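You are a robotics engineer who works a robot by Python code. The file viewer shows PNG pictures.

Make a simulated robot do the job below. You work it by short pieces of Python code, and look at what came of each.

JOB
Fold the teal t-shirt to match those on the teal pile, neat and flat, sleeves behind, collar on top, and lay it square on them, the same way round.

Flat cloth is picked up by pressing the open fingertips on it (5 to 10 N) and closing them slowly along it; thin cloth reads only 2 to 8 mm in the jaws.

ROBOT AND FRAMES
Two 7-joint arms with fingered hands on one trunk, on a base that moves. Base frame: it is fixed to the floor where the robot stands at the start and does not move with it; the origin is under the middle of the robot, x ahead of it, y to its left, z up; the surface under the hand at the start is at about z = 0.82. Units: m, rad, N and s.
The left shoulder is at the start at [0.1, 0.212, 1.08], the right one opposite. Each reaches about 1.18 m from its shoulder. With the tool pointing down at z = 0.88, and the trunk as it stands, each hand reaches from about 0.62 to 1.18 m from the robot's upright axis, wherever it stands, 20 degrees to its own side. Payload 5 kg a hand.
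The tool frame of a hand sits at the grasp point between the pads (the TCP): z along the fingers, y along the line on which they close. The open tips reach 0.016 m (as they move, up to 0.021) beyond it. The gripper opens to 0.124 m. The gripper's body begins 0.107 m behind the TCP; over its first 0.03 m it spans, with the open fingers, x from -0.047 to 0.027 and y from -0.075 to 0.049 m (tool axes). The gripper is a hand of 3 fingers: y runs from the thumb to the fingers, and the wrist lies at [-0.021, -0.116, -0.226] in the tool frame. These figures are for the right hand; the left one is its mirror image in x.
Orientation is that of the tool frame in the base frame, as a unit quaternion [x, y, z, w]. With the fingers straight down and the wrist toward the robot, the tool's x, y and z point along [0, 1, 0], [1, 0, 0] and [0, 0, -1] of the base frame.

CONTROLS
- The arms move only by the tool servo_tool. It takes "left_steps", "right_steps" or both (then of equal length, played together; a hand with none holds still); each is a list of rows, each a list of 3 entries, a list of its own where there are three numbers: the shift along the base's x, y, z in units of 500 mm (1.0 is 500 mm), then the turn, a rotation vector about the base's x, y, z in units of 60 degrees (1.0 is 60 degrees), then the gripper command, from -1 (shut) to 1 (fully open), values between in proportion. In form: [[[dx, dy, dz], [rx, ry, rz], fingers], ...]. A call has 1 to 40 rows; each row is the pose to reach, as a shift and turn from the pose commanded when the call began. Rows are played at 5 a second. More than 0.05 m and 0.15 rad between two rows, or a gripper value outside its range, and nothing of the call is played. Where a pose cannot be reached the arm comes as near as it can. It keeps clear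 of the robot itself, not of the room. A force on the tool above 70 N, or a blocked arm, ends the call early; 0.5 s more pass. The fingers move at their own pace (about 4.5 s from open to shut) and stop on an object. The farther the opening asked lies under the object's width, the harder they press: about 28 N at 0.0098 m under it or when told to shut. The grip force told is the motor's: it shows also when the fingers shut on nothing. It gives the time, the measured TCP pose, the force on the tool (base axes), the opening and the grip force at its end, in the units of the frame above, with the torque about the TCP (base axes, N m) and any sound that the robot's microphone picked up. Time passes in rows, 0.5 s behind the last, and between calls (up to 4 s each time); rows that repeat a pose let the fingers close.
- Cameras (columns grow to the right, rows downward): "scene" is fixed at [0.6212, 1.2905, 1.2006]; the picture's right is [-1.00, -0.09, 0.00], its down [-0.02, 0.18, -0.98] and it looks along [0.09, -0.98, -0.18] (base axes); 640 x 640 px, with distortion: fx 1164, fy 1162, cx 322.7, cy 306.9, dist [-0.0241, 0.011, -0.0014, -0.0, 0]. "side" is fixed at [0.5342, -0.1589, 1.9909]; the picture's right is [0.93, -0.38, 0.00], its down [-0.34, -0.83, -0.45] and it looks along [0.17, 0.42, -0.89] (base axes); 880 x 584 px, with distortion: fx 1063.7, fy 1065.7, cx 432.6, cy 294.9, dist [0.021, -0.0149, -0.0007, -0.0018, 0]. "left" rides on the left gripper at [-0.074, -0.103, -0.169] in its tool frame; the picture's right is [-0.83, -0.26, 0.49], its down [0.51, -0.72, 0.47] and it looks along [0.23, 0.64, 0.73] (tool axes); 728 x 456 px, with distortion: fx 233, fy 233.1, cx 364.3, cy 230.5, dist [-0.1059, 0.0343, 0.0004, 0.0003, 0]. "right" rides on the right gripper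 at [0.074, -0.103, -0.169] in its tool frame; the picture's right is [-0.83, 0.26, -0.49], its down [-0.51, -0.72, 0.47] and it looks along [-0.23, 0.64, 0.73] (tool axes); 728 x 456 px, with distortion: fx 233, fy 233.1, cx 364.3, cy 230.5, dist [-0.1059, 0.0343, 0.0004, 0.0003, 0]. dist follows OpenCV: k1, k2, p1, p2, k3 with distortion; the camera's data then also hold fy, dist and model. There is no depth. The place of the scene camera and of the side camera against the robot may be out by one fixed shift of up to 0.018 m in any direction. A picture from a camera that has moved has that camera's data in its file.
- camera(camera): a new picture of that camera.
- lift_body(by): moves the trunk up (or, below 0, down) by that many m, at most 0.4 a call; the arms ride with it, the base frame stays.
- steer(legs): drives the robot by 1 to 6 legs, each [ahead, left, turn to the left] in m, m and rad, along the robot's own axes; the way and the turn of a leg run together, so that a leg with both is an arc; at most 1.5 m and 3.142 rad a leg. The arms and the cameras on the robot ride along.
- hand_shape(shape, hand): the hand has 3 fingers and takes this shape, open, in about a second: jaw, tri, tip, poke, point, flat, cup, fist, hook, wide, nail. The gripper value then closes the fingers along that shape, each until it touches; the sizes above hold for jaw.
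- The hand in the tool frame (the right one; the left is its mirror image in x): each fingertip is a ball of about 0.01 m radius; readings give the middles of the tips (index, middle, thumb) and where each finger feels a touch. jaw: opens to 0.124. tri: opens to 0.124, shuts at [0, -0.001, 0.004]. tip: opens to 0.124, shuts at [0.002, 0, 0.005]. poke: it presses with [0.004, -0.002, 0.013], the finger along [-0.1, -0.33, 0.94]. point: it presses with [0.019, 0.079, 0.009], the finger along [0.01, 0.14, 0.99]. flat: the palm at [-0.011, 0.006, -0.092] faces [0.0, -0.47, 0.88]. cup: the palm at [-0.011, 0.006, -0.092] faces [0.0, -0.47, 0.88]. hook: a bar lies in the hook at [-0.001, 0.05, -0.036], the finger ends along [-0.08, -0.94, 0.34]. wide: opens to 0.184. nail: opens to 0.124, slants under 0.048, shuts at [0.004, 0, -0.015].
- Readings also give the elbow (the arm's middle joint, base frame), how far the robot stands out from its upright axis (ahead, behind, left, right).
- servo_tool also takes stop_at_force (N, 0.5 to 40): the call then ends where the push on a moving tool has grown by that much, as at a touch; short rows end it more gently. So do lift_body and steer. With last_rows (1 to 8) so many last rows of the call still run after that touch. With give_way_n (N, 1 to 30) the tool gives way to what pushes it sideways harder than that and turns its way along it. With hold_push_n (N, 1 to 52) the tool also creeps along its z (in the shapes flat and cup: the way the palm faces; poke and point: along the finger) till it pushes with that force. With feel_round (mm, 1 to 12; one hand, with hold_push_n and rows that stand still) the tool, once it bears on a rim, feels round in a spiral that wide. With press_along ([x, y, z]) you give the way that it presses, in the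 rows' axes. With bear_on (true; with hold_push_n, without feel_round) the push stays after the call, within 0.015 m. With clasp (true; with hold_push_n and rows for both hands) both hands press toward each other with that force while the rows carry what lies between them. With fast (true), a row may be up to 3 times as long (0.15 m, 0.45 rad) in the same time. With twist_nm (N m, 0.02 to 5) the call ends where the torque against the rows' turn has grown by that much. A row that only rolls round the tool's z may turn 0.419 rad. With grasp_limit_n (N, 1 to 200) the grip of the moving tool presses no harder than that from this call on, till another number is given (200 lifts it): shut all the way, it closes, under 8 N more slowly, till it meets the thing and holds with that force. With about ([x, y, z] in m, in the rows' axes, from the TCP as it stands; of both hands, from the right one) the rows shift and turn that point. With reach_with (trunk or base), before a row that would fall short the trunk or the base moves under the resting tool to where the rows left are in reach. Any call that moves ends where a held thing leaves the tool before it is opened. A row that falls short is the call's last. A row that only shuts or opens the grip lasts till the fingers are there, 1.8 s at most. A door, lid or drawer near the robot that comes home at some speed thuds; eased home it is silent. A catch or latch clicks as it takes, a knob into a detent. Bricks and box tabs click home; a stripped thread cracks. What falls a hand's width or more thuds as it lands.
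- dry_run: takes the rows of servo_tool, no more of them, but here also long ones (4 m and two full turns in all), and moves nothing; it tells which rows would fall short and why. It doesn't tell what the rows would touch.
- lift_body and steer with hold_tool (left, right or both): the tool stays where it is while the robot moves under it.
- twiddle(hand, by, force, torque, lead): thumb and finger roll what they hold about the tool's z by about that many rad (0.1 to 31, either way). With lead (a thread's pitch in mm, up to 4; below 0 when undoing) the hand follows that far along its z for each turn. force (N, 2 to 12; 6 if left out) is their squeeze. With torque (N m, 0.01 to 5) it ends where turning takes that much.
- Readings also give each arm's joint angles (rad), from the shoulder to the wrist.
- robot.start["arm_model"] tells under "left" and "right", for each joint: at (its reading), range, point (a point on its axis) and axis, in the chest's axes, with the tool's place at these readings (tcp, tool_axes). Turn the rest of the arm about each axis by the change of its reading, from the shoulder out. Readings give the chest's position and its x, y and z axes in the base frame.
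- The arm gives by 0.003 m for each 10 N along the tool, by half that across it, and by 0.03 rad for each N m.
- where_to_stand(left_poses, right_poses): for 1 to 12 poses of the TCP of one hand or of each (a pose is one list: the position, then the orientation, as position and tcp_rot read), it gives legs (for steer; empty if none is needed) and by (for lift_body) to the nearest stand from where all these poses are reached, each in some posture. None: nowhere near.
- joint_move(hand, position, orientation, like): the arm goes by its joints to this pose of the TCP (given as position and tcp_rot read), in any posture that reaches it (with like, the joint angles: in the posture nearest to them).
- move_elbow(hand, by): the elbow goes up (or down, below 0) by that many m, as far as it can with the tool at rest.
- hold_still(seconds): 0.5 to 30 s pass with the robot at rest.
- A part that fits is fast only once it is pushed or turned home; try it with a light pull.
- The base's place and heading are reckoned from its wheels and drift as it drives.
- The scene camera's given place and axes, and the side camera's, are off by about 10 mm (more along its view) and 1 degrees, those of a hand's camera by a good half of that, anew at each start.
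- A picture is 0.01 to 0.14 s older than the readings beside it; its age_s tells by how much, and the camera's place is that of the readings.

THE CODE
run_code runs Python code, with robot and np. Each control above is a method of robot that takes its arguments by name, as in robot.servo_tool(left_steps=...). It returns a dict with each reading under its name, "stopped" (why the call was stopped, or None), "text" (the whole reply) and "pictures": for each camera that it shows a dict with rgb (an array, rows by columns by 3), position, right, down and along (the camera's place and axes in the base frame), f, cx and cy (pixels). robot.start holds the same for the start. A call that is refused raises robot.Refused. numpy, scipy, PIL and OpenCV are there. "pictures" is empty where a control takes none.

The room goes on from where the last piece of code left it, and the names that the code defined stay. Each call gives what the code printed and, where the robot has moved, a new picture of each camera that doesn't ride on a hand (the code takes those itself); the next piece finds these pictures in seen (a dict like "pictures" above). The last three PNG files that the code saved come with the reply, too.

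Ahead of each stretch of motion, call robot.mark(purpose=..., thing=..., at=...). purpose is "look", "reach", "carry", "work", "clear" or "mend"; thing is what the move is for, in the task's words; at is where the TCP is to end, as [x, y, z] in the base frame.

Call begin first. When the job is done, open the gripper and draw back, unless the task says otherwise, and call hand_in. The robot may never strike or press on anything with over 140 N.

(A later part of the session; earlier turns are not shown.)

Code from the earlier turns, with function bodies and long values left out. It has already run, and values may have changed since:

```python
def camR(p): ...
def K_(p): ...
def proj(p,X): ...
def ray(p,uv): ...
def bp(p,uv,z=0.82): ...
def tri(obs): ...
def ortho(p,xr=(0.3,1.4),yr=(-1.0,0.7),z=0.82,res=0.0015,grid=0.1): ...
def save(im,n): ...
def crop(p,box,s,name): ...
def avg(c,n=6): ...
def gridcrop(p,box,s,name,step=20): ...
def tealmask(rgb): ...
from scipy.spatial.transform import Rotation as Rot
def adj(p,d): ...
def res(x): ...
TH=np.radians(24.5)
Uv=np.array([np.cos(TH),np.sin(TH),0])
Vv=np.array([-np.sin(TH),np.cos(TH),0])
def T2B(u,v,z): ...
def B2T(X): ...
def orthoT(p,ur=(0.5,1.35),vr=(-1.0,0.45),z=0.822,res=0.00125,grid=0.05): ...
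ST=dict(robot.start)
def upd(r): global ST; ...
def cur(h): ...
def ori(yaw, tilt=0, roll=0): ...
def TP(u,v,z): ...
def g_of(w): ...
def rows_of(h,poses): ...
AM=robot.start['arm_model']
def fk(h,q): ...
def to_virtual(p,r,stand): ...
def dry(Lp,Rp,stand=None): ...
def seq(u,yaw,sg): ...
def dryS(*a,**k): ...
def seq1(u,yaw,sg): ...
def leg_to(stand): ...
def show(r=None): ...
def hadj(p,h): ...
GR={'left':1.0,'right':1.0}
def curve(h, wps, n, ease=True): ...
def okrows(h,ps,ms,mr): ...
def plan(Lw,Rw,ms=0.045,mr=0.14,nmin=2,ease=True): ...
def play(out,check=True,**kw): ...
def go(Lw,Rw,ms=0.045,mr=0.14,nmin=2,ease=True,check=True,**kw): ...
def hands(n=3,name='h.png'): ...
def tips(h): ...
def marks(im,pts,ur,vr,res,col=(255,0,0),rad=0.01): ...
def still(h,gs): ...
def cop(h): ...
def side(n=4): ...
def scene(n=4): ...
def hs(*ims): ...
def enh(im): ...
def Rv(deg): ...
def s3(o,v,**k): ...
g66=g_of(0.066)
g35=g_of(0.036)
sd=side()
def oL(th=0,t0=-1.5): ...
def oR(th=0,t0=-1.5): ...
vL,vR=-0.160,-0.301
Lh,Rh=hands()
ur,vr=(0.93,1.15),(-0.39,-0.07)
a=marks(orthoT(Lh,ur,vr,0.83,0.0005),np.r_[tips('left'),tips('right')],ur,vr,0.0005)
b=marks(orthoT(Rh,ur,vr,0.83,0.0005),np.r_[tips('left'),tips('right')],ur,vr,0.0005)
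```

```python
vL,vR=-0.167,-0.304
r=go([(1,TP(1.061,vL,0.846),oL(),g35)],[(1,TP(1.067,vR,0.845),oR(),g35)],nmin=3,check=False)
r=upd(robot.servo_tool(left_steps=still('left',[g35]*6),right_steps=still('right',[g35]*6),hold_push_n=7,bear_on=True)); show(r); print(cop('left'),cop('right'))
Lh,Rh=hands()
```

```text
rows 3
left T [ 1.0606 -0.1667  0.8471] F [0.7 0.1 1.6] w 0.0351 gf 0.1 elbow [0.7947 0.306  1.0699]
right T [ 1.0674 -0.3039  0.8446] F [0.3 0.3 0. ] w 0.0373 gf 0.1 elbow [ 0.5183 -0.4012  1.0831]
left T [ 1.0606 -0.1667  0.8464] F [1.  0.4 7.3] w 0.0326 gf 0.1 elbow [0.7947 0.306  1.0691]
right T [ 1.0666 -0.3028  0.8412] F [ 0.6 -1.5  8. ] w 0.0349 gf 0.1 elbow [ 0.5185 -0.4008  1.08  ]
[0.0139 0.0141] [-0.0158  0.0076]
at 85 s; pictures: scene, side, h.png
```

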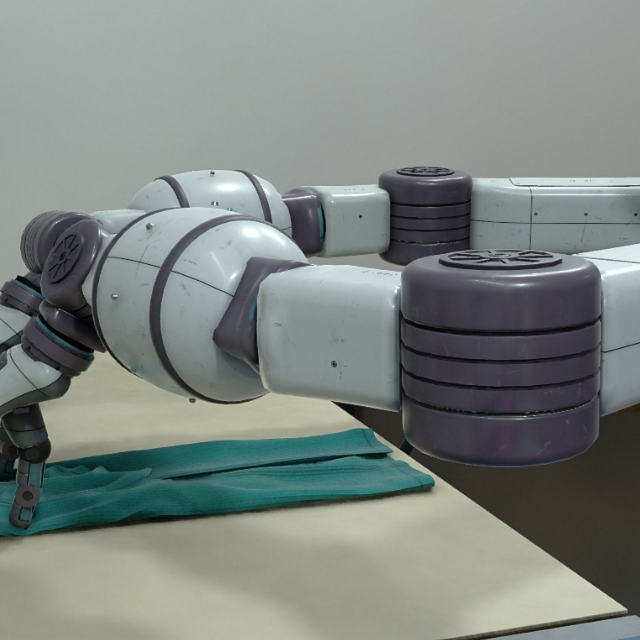

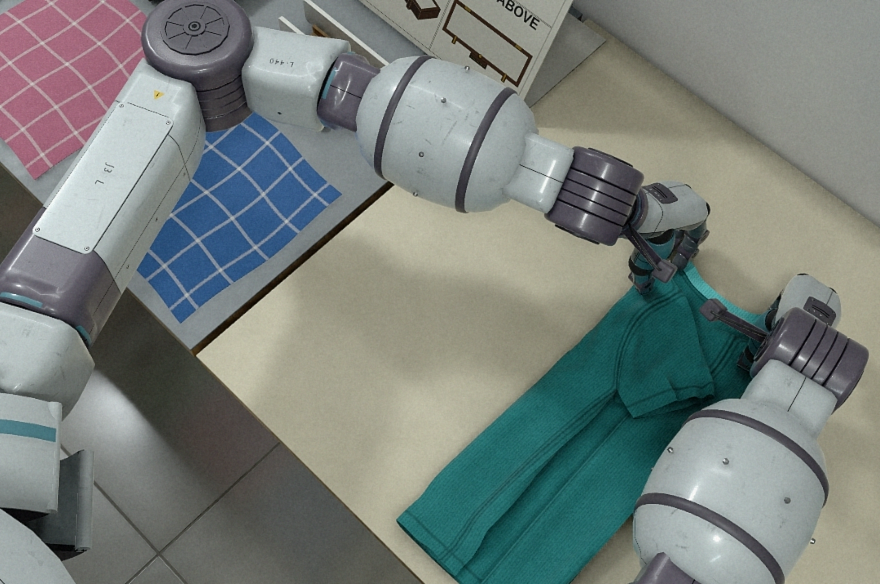

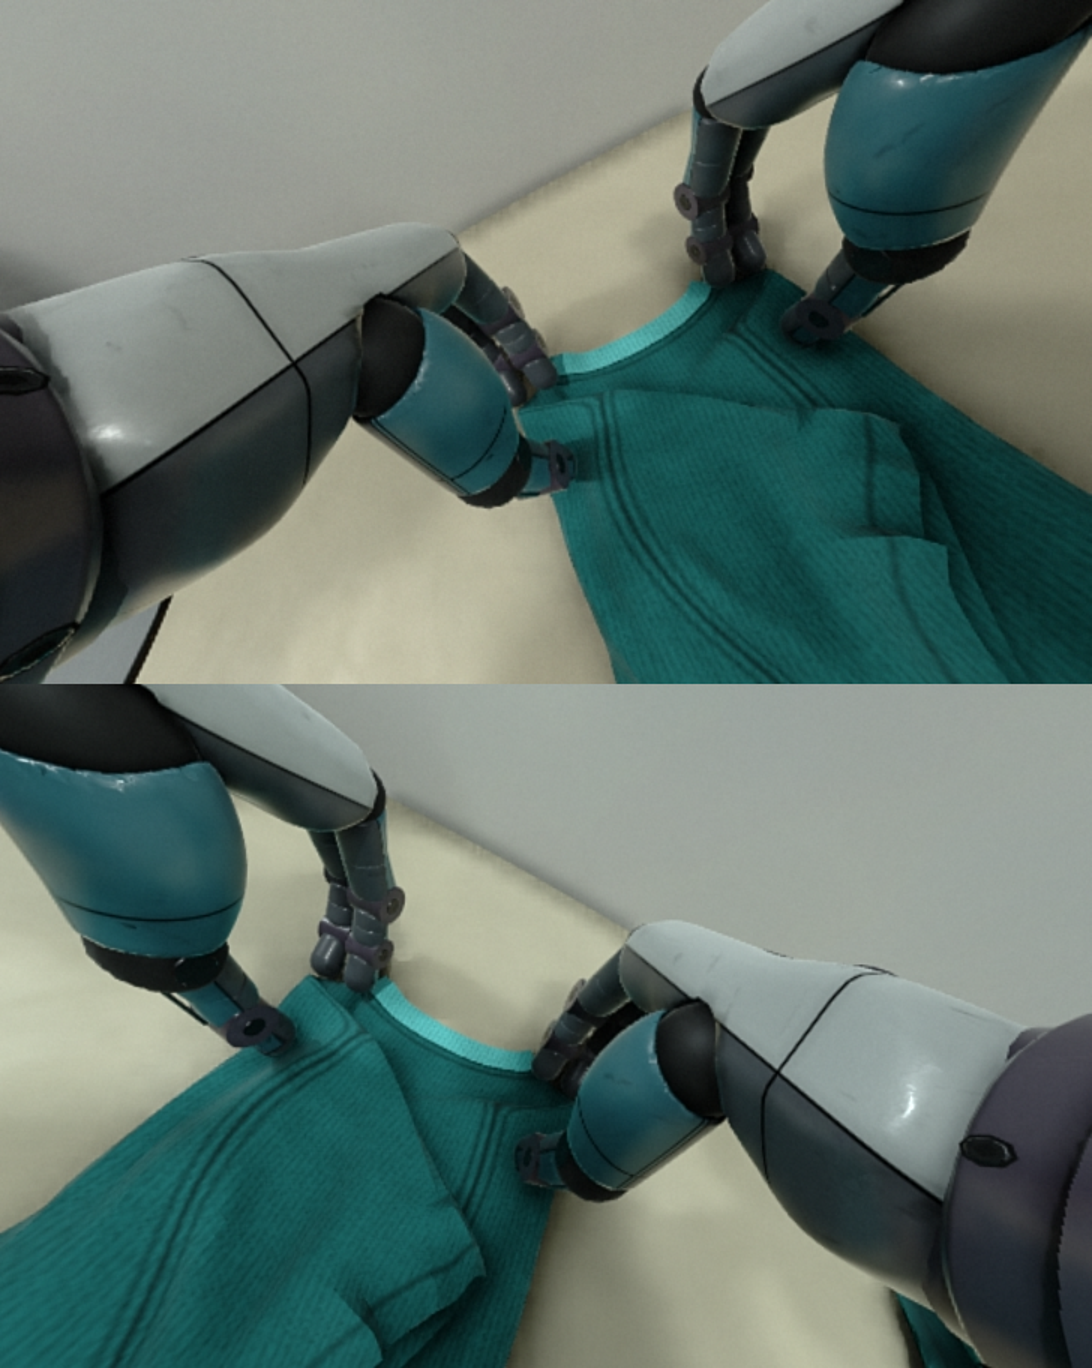

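```python
robot.mark(purpose='work',thing='teal t-shirt',at=TP(1.052,vL,0.845).tolist())
fs=list(np.linspace(0,1,10)[1:])+[1,1]
rows=[[(Uv*(-0.009*f)/0.5).tolist(),[0,0,0],float(g35+(-1-g35)*f)] for f in fs]
r=upd(robot.servo_tool(left_steps=rows,right_steps=rows,hold_push_n=7)); GR['left']=GR['right']=-1; show(r); print(r['left_fingertips'],r['right_fingertips'])
Lh,Rh=hands()
```

```text
left T [ 1.0512 -0.1673  0.8429] F [0.3 0.3 7.9] w 0.0067 gf 28.1 elbow [0.7935 0.3088 1.0669]
right T [ 1.0578 -0.302   0.8396] F [1.  1.1 7.2] w 0.0047 gf 28.1 elbow [ 0.5124 -0.4146  1.0809]
[[-0.0089, 0.0113, 0.0039], [0.0161, 0.0098, 0.0018], [-0.0009, -0.0064, 0.0011]] [[0.0074, 0.0136, 0.0045], [-0.0157, 0.0108, 0.0033], [0.0006, -0.006, 0.0015]]
at 90 s; pictures: scene, side, h.png
```

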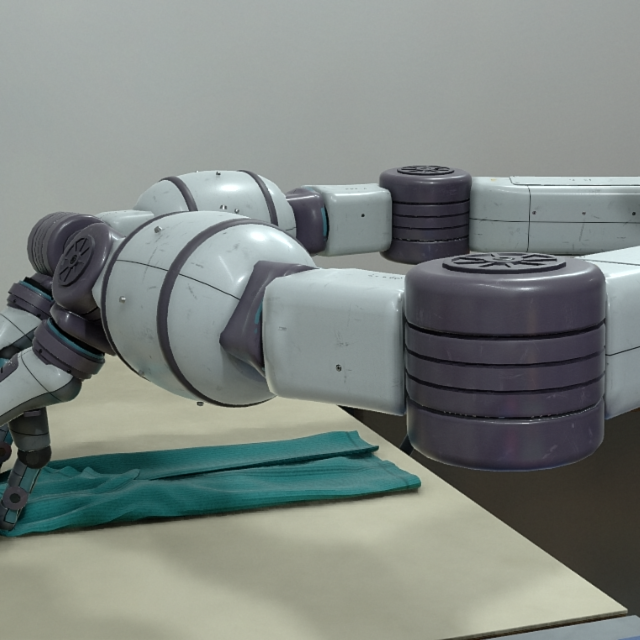

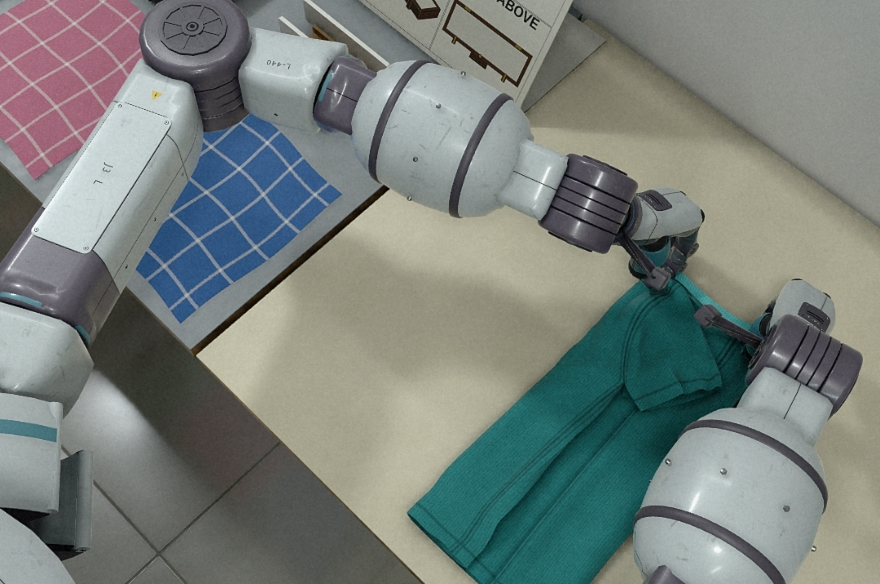

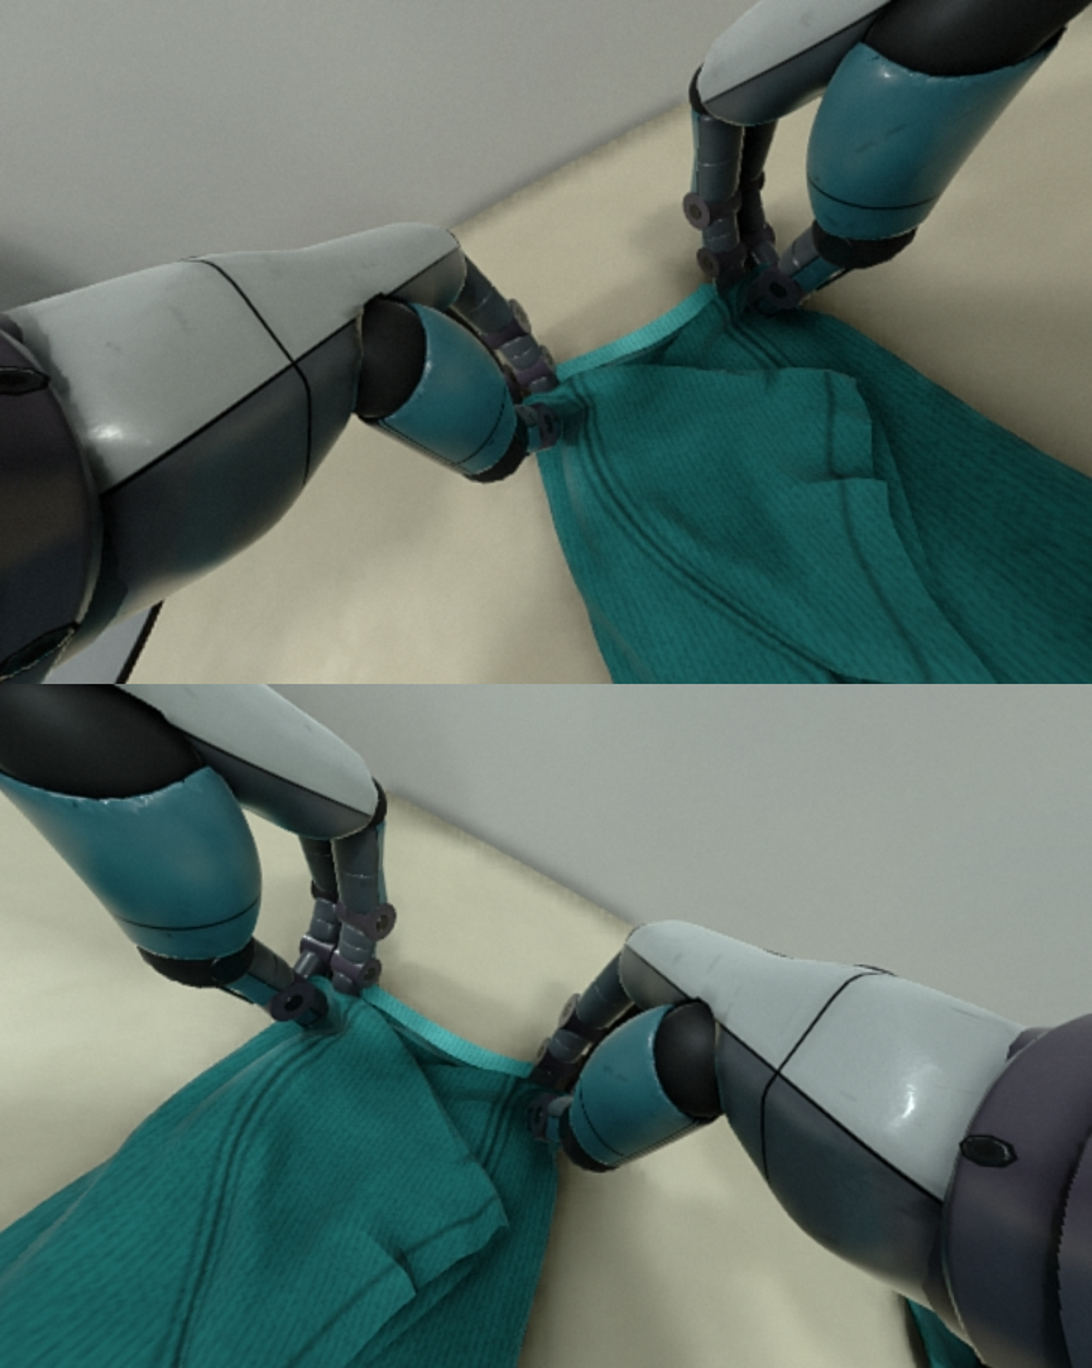

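```python
robot.mark(purpose='work',thing='teal t-shirt',at=TP(0.675,vL,0.87).tolist())
vL,vR=-0.166,-0.304
r=go([(0.35,TP(1.04,vL,0.905),oL(3),-1),(0.7,TP(1.0,vL,0.965),oL(7),-1),(1,TP(0.95,vL,1.0),oL(10),-1)],
     [(0.35,TP(1.045,vR,0.901),oR(3),-1),(0.7,TP(1.004,vR,0.961),oR(7),-1),(1,TP(0.953,vR,0.996),oR(10),-1)],ms=0.024)
Lh,Rh=hands()
```

```text
rows 11
left T [ 0.9506 -0.1668  0.9953] F [ 0.   0.1 -0.5] w 0.0049 gf 13.1 elbow [0.7863 0.3241 1.106 ]
right T [ 0.954  -0.3045  0.9906] F [0.5 0.3 0.3] w 0.0016 gf 12.8 elbow [ 0.4047 -0.5416  1.1849]
at 93 s; pictures: scene, side, h.png
```

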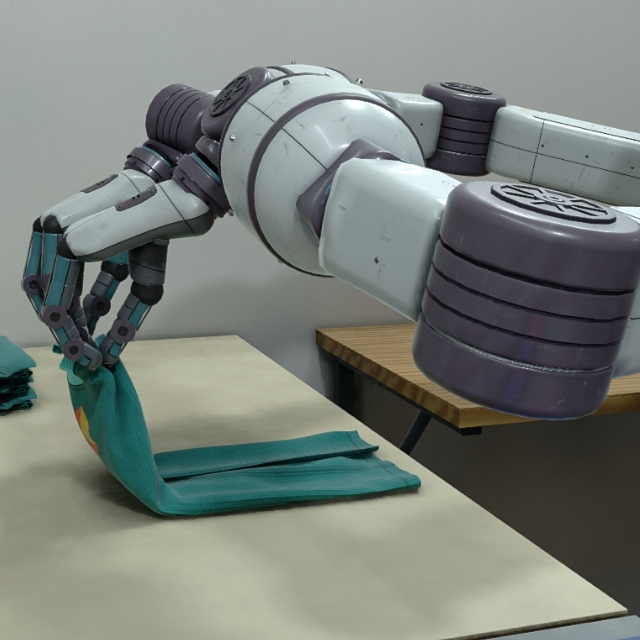

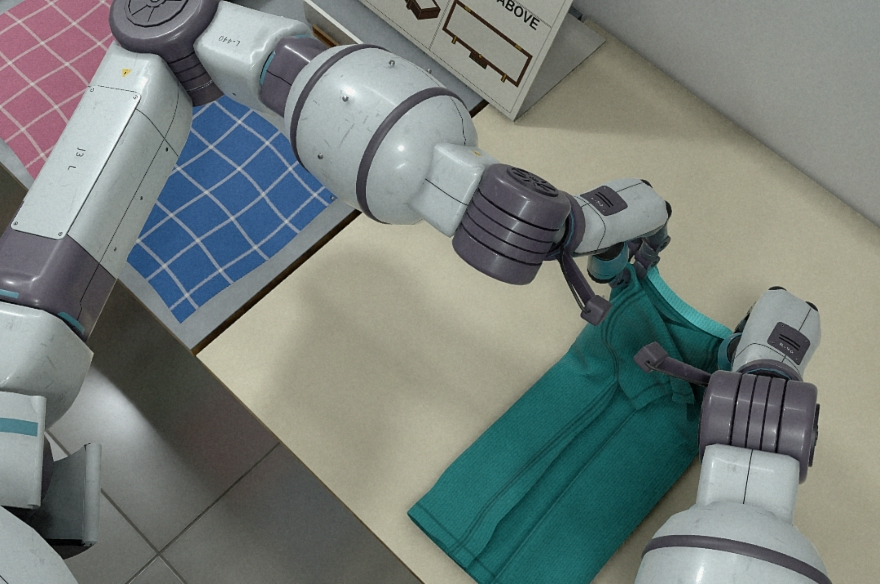

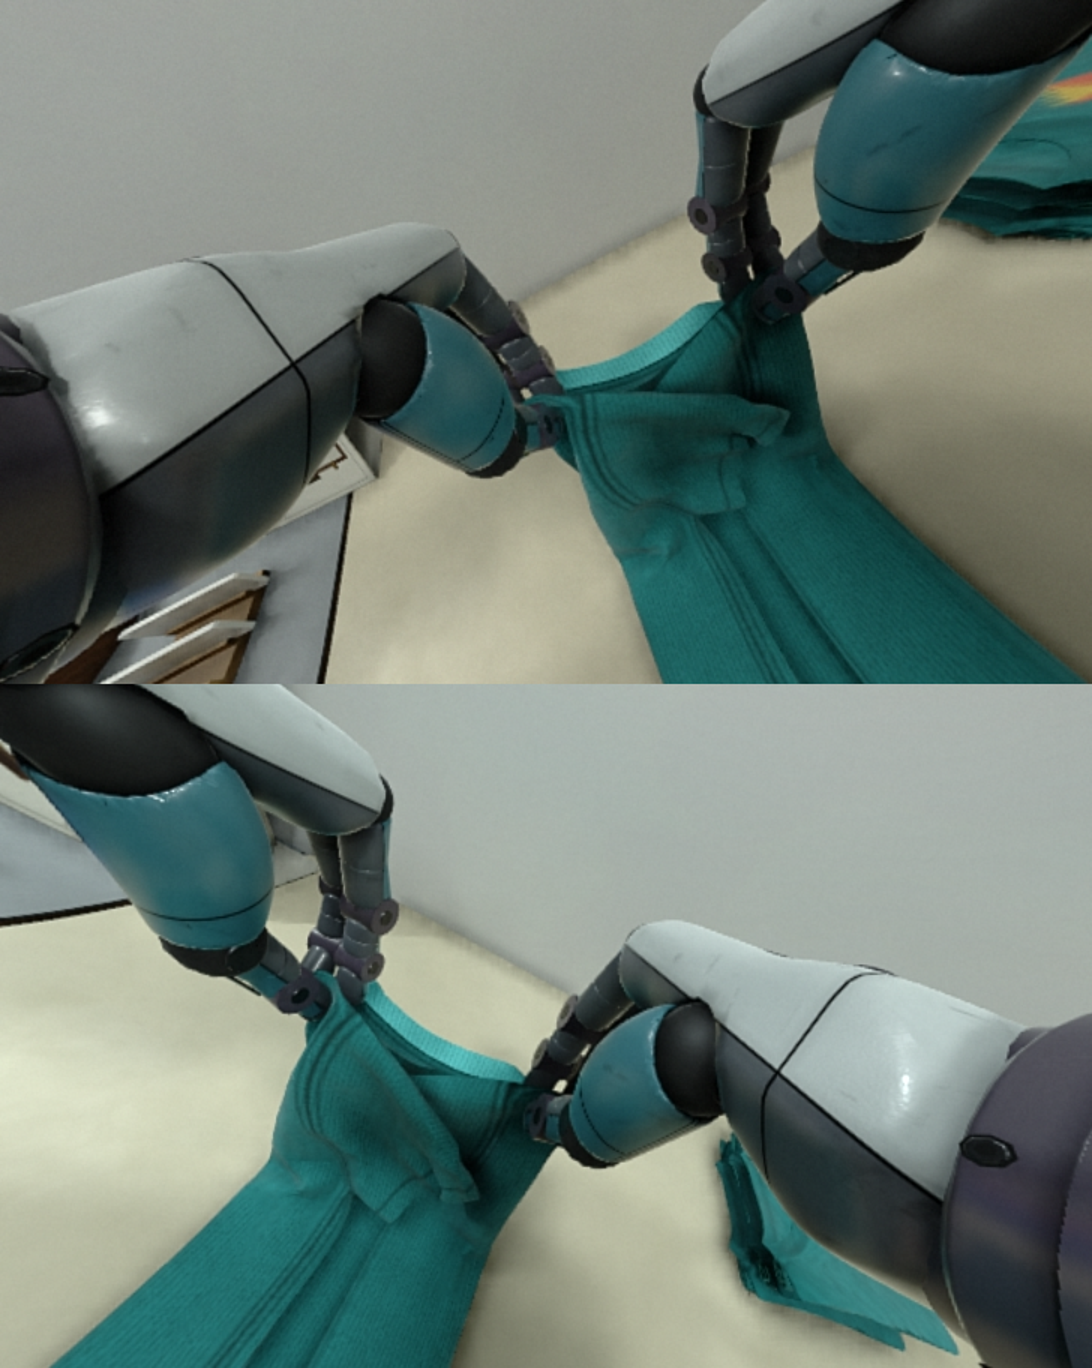

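```python
def s4(o,v,sg):
    dv=0.15
    og=lambda th: ori(sg*12,th,0)
    return [(TP(0.95,v,1.0),o(10),-1),(TP(0.86,v,1.01),o(15),-1),(TP(0.77,v,0.94),o(28),-1),(TP(0.675,v,0.86),o(40),-1),(TP(0.64,v,0.90),o(30),-1),(TP(0.66,v,0.85),o(0),-1),
            (TP(0.60,v+dv,0.85),o(0),-1),(TP(0.56,v+dv,0.83),og(45),-1),(TP(0.572,v+dv,0.82),og(60),-1),(TP(0.65,v+dv,1.0),og(50),-1),(TP(0.7,v+dv,1.17),og(40),-1)]
for stand in [(-0.08,0.02,-40),(-0.08,-0.02,-25),(-0.04,-0.05,-20),(-0.12,0.0,-25),(-0.06,-0.08,-10),(-0.14,0.02,-30)]:
    print(stand,dryS(s4(oL,vL,-1),s4(oR,vR,1),stand))
```

```text
(-0.08, 0.02, -40) left hand would fall short: row 3, 4, 5, 6, 7, 8, 9, 10, 11 (row 3: joint 4 at its end (1 is at the shoulder); short by 0.037 m and 0.07 rad; the last pose is in reach with the trunk moved by -0.15 m; with reach_with the robot looks for a place from which the rows are in reach) | right hand would fall short: row 1, 10, 11 (row 1: joint 2 at its end (1 is at the shoulder); short by 0.005 m and 0.0 rad; the last pose is in reach with the trunk moved by -0.1 m; with reach_with the robot looks for a place from which the rows are in reach)
(-0.08, -0.02, -25) left hand would fall short: row 4, 5, 6, 7, 8, 9, 10, 11 (row 4: joint 4 at its end (1 is at the shoulder); short by 0.118 m and 0.192 rad; the last pose is in reach with the trunk moved by -0.15 m; with reach_with the robot looks for a place from which the rows are in reach) | right hand would fall short: row 7, 10, 11 (row 7: the arm would meet the other arm; short by 0.03 m and 0.0 rad; the last pose is in reach with the trunk moved by -0.05 m; with reach_with the robot looks for a place from which the rows are in reach)
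(-0.04, -0.05, -20) left hand would fall short: row 3, 4, 5, 6, 7, 8, 9, 10, 11 (row 3: joint 4 at its end (1 is at the shoulder); short by 0.019 m and 0.035 rad; the last pose is in reach with the trunk moved by -0.15 m; with reach_with the robot looks for a place from which the rows are in reach) | right hand would fall short: row 8, 9, 10, 11 (row 8: joint 4 at its end (1 is at the shoulder); short by 0.025 m and 0.471 rad; another posture of the arm reaches the last pose; with reach_with the robot looks for a place from which the rows are in reach)
(-0.12, 0.0, -25) left hand would fall short: row 4, 5, 6, 7, 8, 9, 10, 11 (row 4: joint 4 at its end (1 is at the shoulder); short by 0.053 m and 0.087 rad; the last pose is in reach with the trunk moved by -0.1 m; with reach_with the robot looks for a place from which the rows are in reach)
(-0.06, -0.08, -10) left hand would fall short: row 4, 5, 6, 7, 8, 9, 10, 11 (row 4: joint 4 at its end (1 is at the shoulder); short by 0.069 m and 0.122 rad; the last pose is in reach with the trunk moved by -0.1 m; with reach_with the robot looks for a place from which the rows are in reach) | right hand would fall short: row 7, 8, 9, 10, 11 (row 7: the arm would meet the other arm; short by 0.016 m and 0.0 rad; another posture of the arm reaches the last pose; with reach_with the robot looks for a place from which the rows are in reach)
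(-0.14, 0.02, -30) left hand would fall short: row 4, 5, 6, 7, 8, 9, 10, 11 (row 4: joint 4 at its end (1 is at the shoulder); short by 0.052 m and 0.087 rad; the last pose is in reach with the trunk moved by -0.1 m; with reach_with the robot looks for a place from which the rows are in reach)
at 93 s; pictures: scene, side
```

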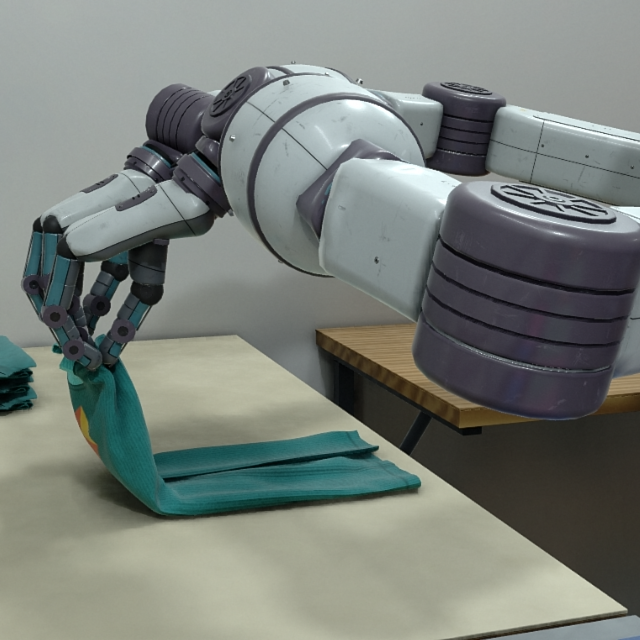

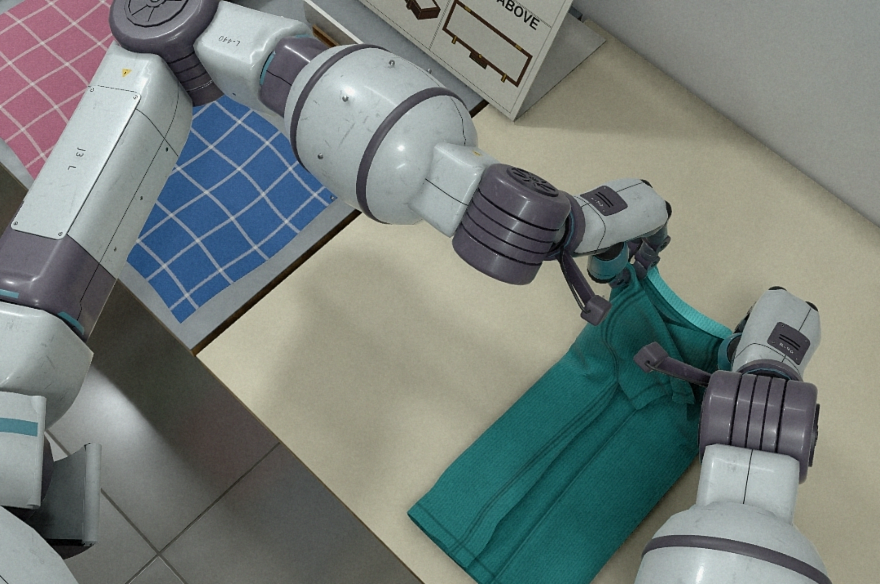

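```python
q=np.array(AM['left']['at']); q[3]=2.5; _,_,pt=fk('left',q); print('min dist',np.linalg.norm(pt[5]-pt[1]))
q[3]=0.05; _,_,pt=fk('left',q); print('max dist',np.linalg.norm(pt[5]-pt[1]))
def s4(o,v,sg,dv=0.12):
    og=lambda th: ori(sg*12,th,0)
    return [(TP(0.83,v,0.99),o(18),-1),(TP(0.77,v,0.94),o(28),-1),(TP(0.675,v,0.86),o(40),-1),(TP(0.64,v,0.90),o(30),-1),(TP(0.66,v,0.85),o(0),-1),
            (TP(0.60,v+dv,0.85),o(0),-1),(TP(0.56,v+dv,0.83),og(45),-1),(TP(0.572,v+dv,0.82),og(60),-1),(TP(0.65,v+dv,1.0),og(50),-1),(TP(0.72,v+dv,1.17),og(40),-1)]
for stand in [(-0.22,-0.05,-15),(-0.26,-0.05,-10),(-0.26,0.0,-20),(-0.30,-0.05,-10),(-0.24,-0.10,0),(-0.28,-0.10,0)]:
    print(stand,dryS(s4(oL,vL,-1),s4(oR,vR,1),stand))
```

```text
min dist 0.36003341115057713
max dist 0.9215571103098558
(-0.22, -0.05, -15) left hand would fall short: row 7, 8, 9, 10 (row 7: joint 4 at its end (1 is at the shoulder); short by 0.035 m and 0.628 rad; another posture of the arm reaches the last pose; with reach_with the robot looks for a place from which the rows are in reach)
(-0.26, -0.05, -10) left hand would fall short: row 7 (row 7: joint 4 at its end (1 is at the shoulder); short by 0.011 m and 0.192 rad; another posture of the arm reaches the last pose; with reach_with the robot looks for a place from which the rows are in reach)
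(-0.26, 0.0, -20) left hand would fall short: row 7, 8, 9 (row 7: joint 4 at its end (1 is at the shoulder); short by 0.025 m and 0.471 rad; another posture of the arm reaches the last pose; with reach_with the robot looks for a place from which the rows are in reach)
(-0.3, -0.05, -10) every row is in reach
(-0.24, -0.1, 0) every row is in reach
(-0.28, -0.1, 0) every row is in reach
at 93 s; pictures: scene, side
```

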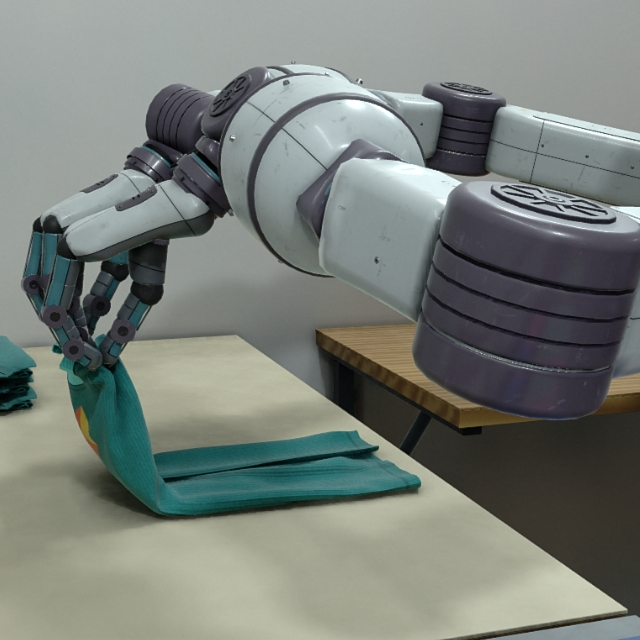

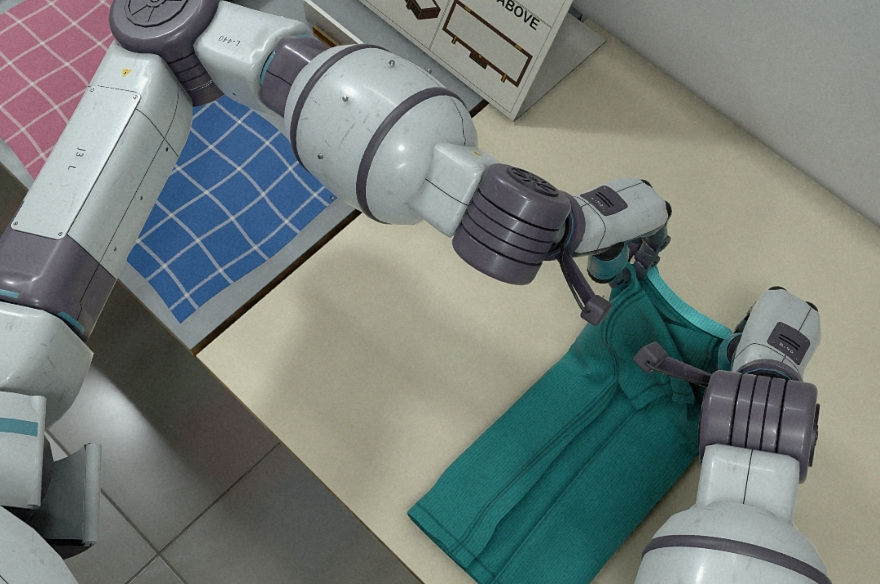

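```python
r=upd(robot.lift_body(by=0.24,hold_tool='both')); print(r['text']); show(r)
```

```text
clock: 96.9
left_position: [0.9338, 0.2432, 0.9944]
left_tcp_rot: [0.563, 0.821, 0.024, 0.094]
left_force: [0.2, 0.0, -0.4]
left_torque: [-0.02, -0.02, -0.02]
left_gripper_width: 0.0049
left_gripper_force: 12.8
left_shape: jaw
left_fingertips: [[-0.0096, 0.012, 0.0057], [0.0148, 0.011, 0.0039], [-0.0001, -0.0052, 0.0018]]
left_joint angles: [1.822, 1.121, -1.761, 1.953, 0.62, -1.26, 1.761]
left_elbow: [0.5593, 0.6069, 1.2981]
right_position: [0.994, 0.1182, 0.9902]
right_tcp_rot: [0.508, 0.856, 0.095, -0.022]
right_force: [0.5, 0.2, 0.1]
right_torque: [-0.02, 0.08, 0.04]
right_gripper_width: 0.0011
right_gripper_force: 12.1
right_shape: jaw
right_fingertips: [[0.0091, 0.0119, 0.0048], [-0.0159, 0.0099, 0.0051], [0.0007, -0.0069, 0.0031]]
right_joint angles: [1.892, 0.089, -1.878, 1.168, 1.475, -0.508, 0.485]
right_elbow: [0.565, -0.2741, 1.311]
trunk travel left (down, up): [-0.508, 0.055]
robot x, y, heading: [0.1175, 0.0787, -0.269]
stands out: [0.9, 0.26, 0.72, 0.31]
chest position: [0.1434, 0.0711, 1.3279]
chest axes: [[0.9146, -0.253, -0.3154], [0.2666, 0.9638, 0.0], [0.304, -0.0841, 0.949]]
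left T [ 0.9506 -0.1659  0.9944] F [ 0.2 -0.1 -0.4] w 0.0049 gf 12.8 elbow [0.7606 0.3203 1.2981]
right T [ 0.9535 -0.3046  0.9902] F [ 0.5 -0.   0.1] w 0.0011 gf 12.1 elbow [ 0.4005 -0.4837  1.311 ]
at 97 s; pictures: scene, side
```

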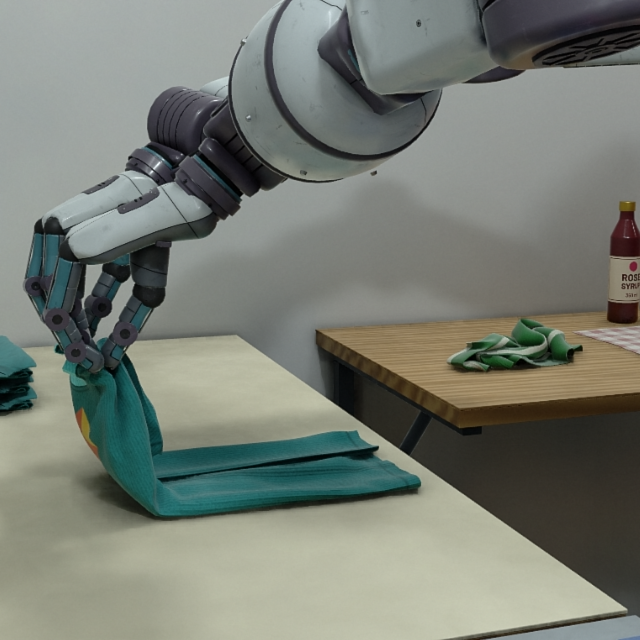

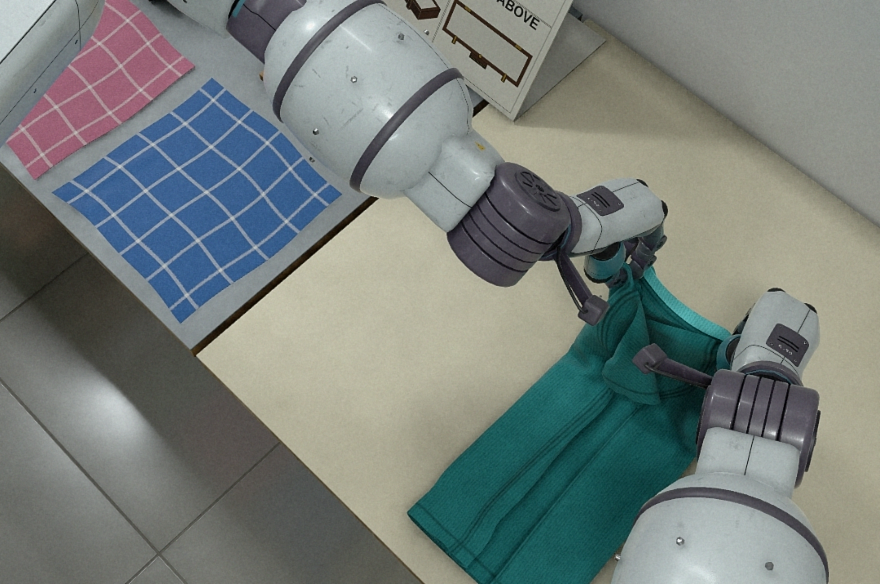

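```python
Lh,Rh=hands()
def s5(o,v,sg,dv=0.08):
    og=lambda th: ori(sg*12,th,0)
    return [(TP(0.87,v,1.015),o(14),-1),(TP(0.77,v,0.94),o(28),-1),(TP(0.675,v,0.86),o(40),-1),(TP(0.64,v,0.90),o(30),-1),(TP(0.66,v,0.85),o(0),-1),
            (TP(0.60,v+dv,0.85),o(0),-1),(TP(0.56,v+dv,0.83),og(45),-1),(TP(0.572,v+dv,0.82),og(60),-1),(TP(0.65,v+dv,1.0),og(50),-1),(TP(0.8,v+dv,1.15),og(40),-1)]
print('here',dryS(s5(oL,vL,-1),s5(oR,vR,1)))
def to_virtual(p,r,stand):
    x,y,hd=ST['robot x, y, heading']; u0,v0,psi=stand
    Rz=Rot.from_euler('z',TH+np.radians(psi)-hd); o=TP(u0,v0,0)
    return Rz.inv().apply(p-o)+np.array([x,y,0]), Rz.inv()*r
for stand in [(0.0,0.02,-40),(-0.06,0.02,-40),(-0.06,-0.02,-25),(-0.12,0.02,-40)]:
    print(stand,dryS(s5(oL,vL,-1),s5(oR,vR,1),stand))
```

```text
here left hand would fall short: row 9, 10 (row 9: joint 4 at its end (1 is at the shoulder); short by 0.03 m and 0.035 rad; the last pose is in reach with the trunk moved by 0.05 m; with reach_with the robot looks for a place from which the rows are in reach)
(0.0, 0.02, -40) every row is in reach
(-0.06, 0.02, -40) every row is in reach
(-0.06, -0.02, -25) every row is in reach
(-0.12, 0.02, -40) right hand would fall short: row 1 (row 1: joint 2 at its end (1 is at the shoulder); short by 0.041 m and 0.017 rad; another posture of the arm reaches the last pose; with reach_with the robot looks for a place from which the rows are in reach)
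at 98 s; pictures: scene, side, h.png
```

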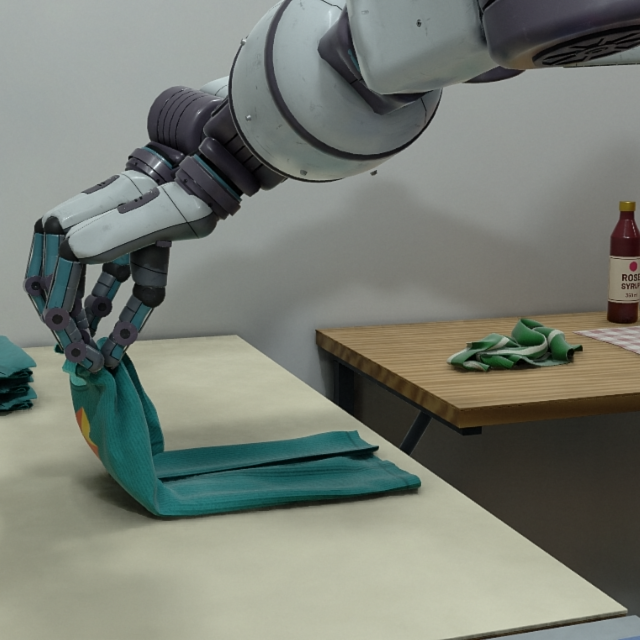

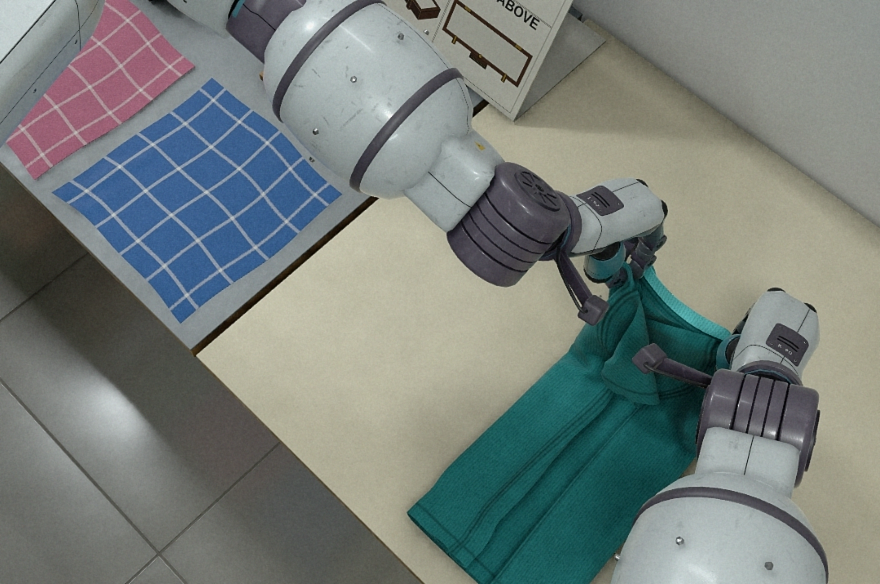

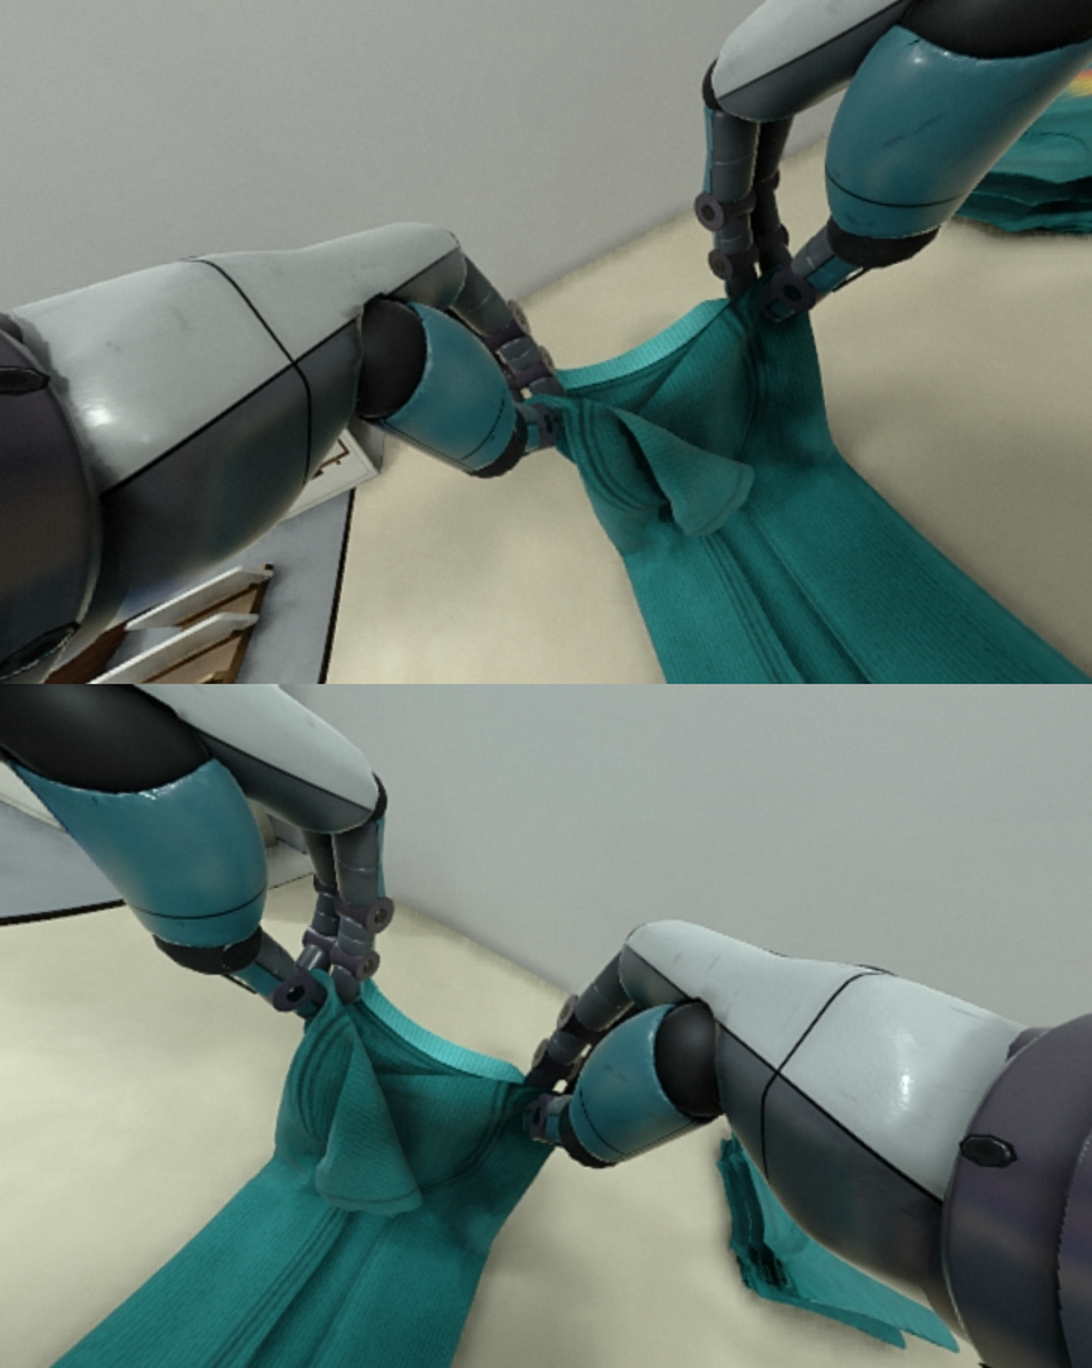

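```python
for th in (0,8,15,22):
    print(th,dryS([(TP(1.0,vL,0.955),oL(8),-1),(TP(1.04,vL,0.89),oL(th),-1),(TP(1.051,vL,0.85),oL(th),-1)],[(TP(1.004,vR,0.95),oR(10),-1),(TP(1.045,vR,0.88),oR(th),-1),(TP(1.057,vR,0.845),oR(th),-1)]))
print(B2T(np.array(ST['chest position'])))
```

```text
0 right hand would fall short: row 2, 3 (row 2: joint 2 at its end (1 is at the shoulder); short by 0.02 m and 0.052 rad; the last pose is in reach with the trunk moved by -0.1 m; with reach_with the robot looks for a place from which the rows are in reach)
8 right hand would fall short: row 3 (row 3: joint 2 at its end (1 is at the shoulder); short by 0.032 m and 0.0 rad; the last pose is in reach with the trunk moved by -0.05 m; with reach_with the robot looks for a place from which the rows are in reach)
15 every row is in reach
22 every row is in reach
[0.16   0.0052 1.3279]
at 98 s; pictures: scene, side
```

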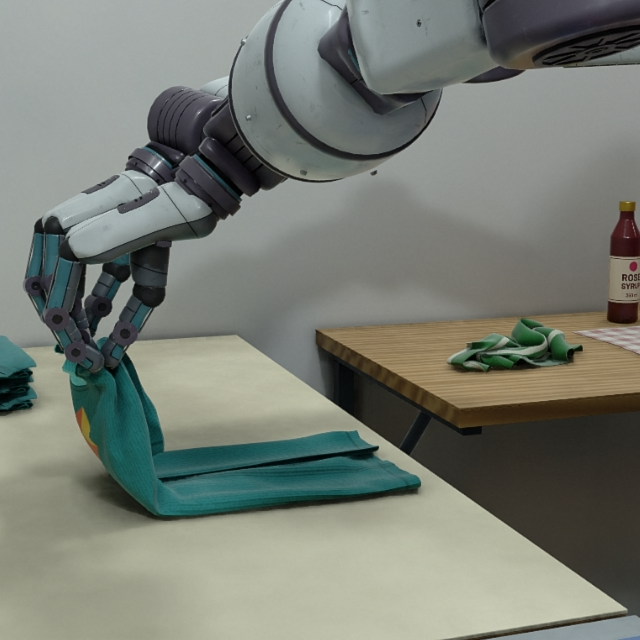

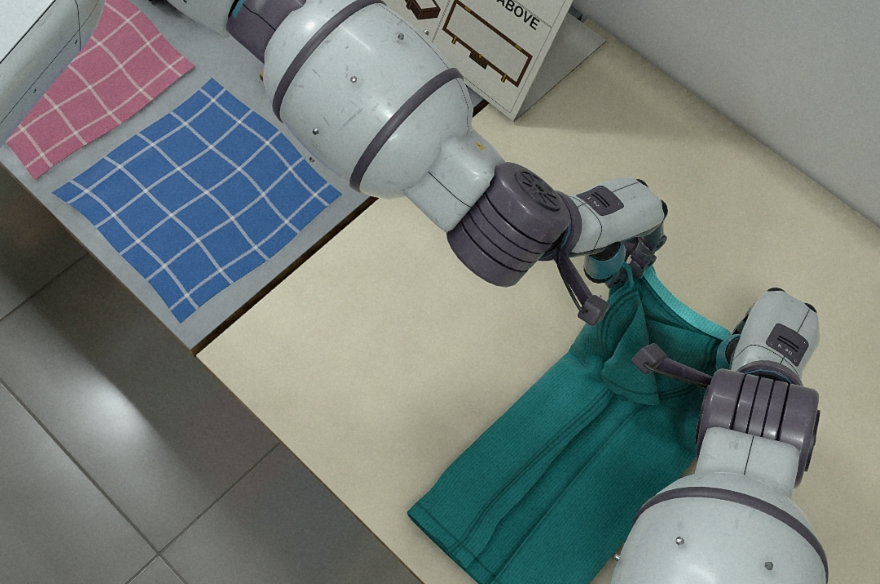

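```python
robot.mark(purpose='mend',thing='teal t-shirt',at=TP(1.045,vL,0.885).tolist())
r=go([(0.5,TP(1.003,vL-0.003,0.965),oL(12),-1),(1,TP(1.045,vL-0.003,0.892),oL(15),-1)],
     [(0.5,TP(1.028,vR,0.925),oR(14),-1),(1,TP(1.056,vR,0.862),oR(17),-1)],ms=0.03)
Lh,Rh=hands()
```

```text
rows 9
left T [ 1.0444 -0.1697  0.8937] F [0.2 0.1 0. ] w 0.0016 gf 12.8 elbow [0.7684 0.2805 1.2561]
right T [ 1.055  -0.3038  0.8629] F [0.1 0.2 0.2] w 0.0 gf 12.2 elbow [ 0.4622 -0.3294  1.1649]
at 100 s; pictures: scene, side, h.png
```

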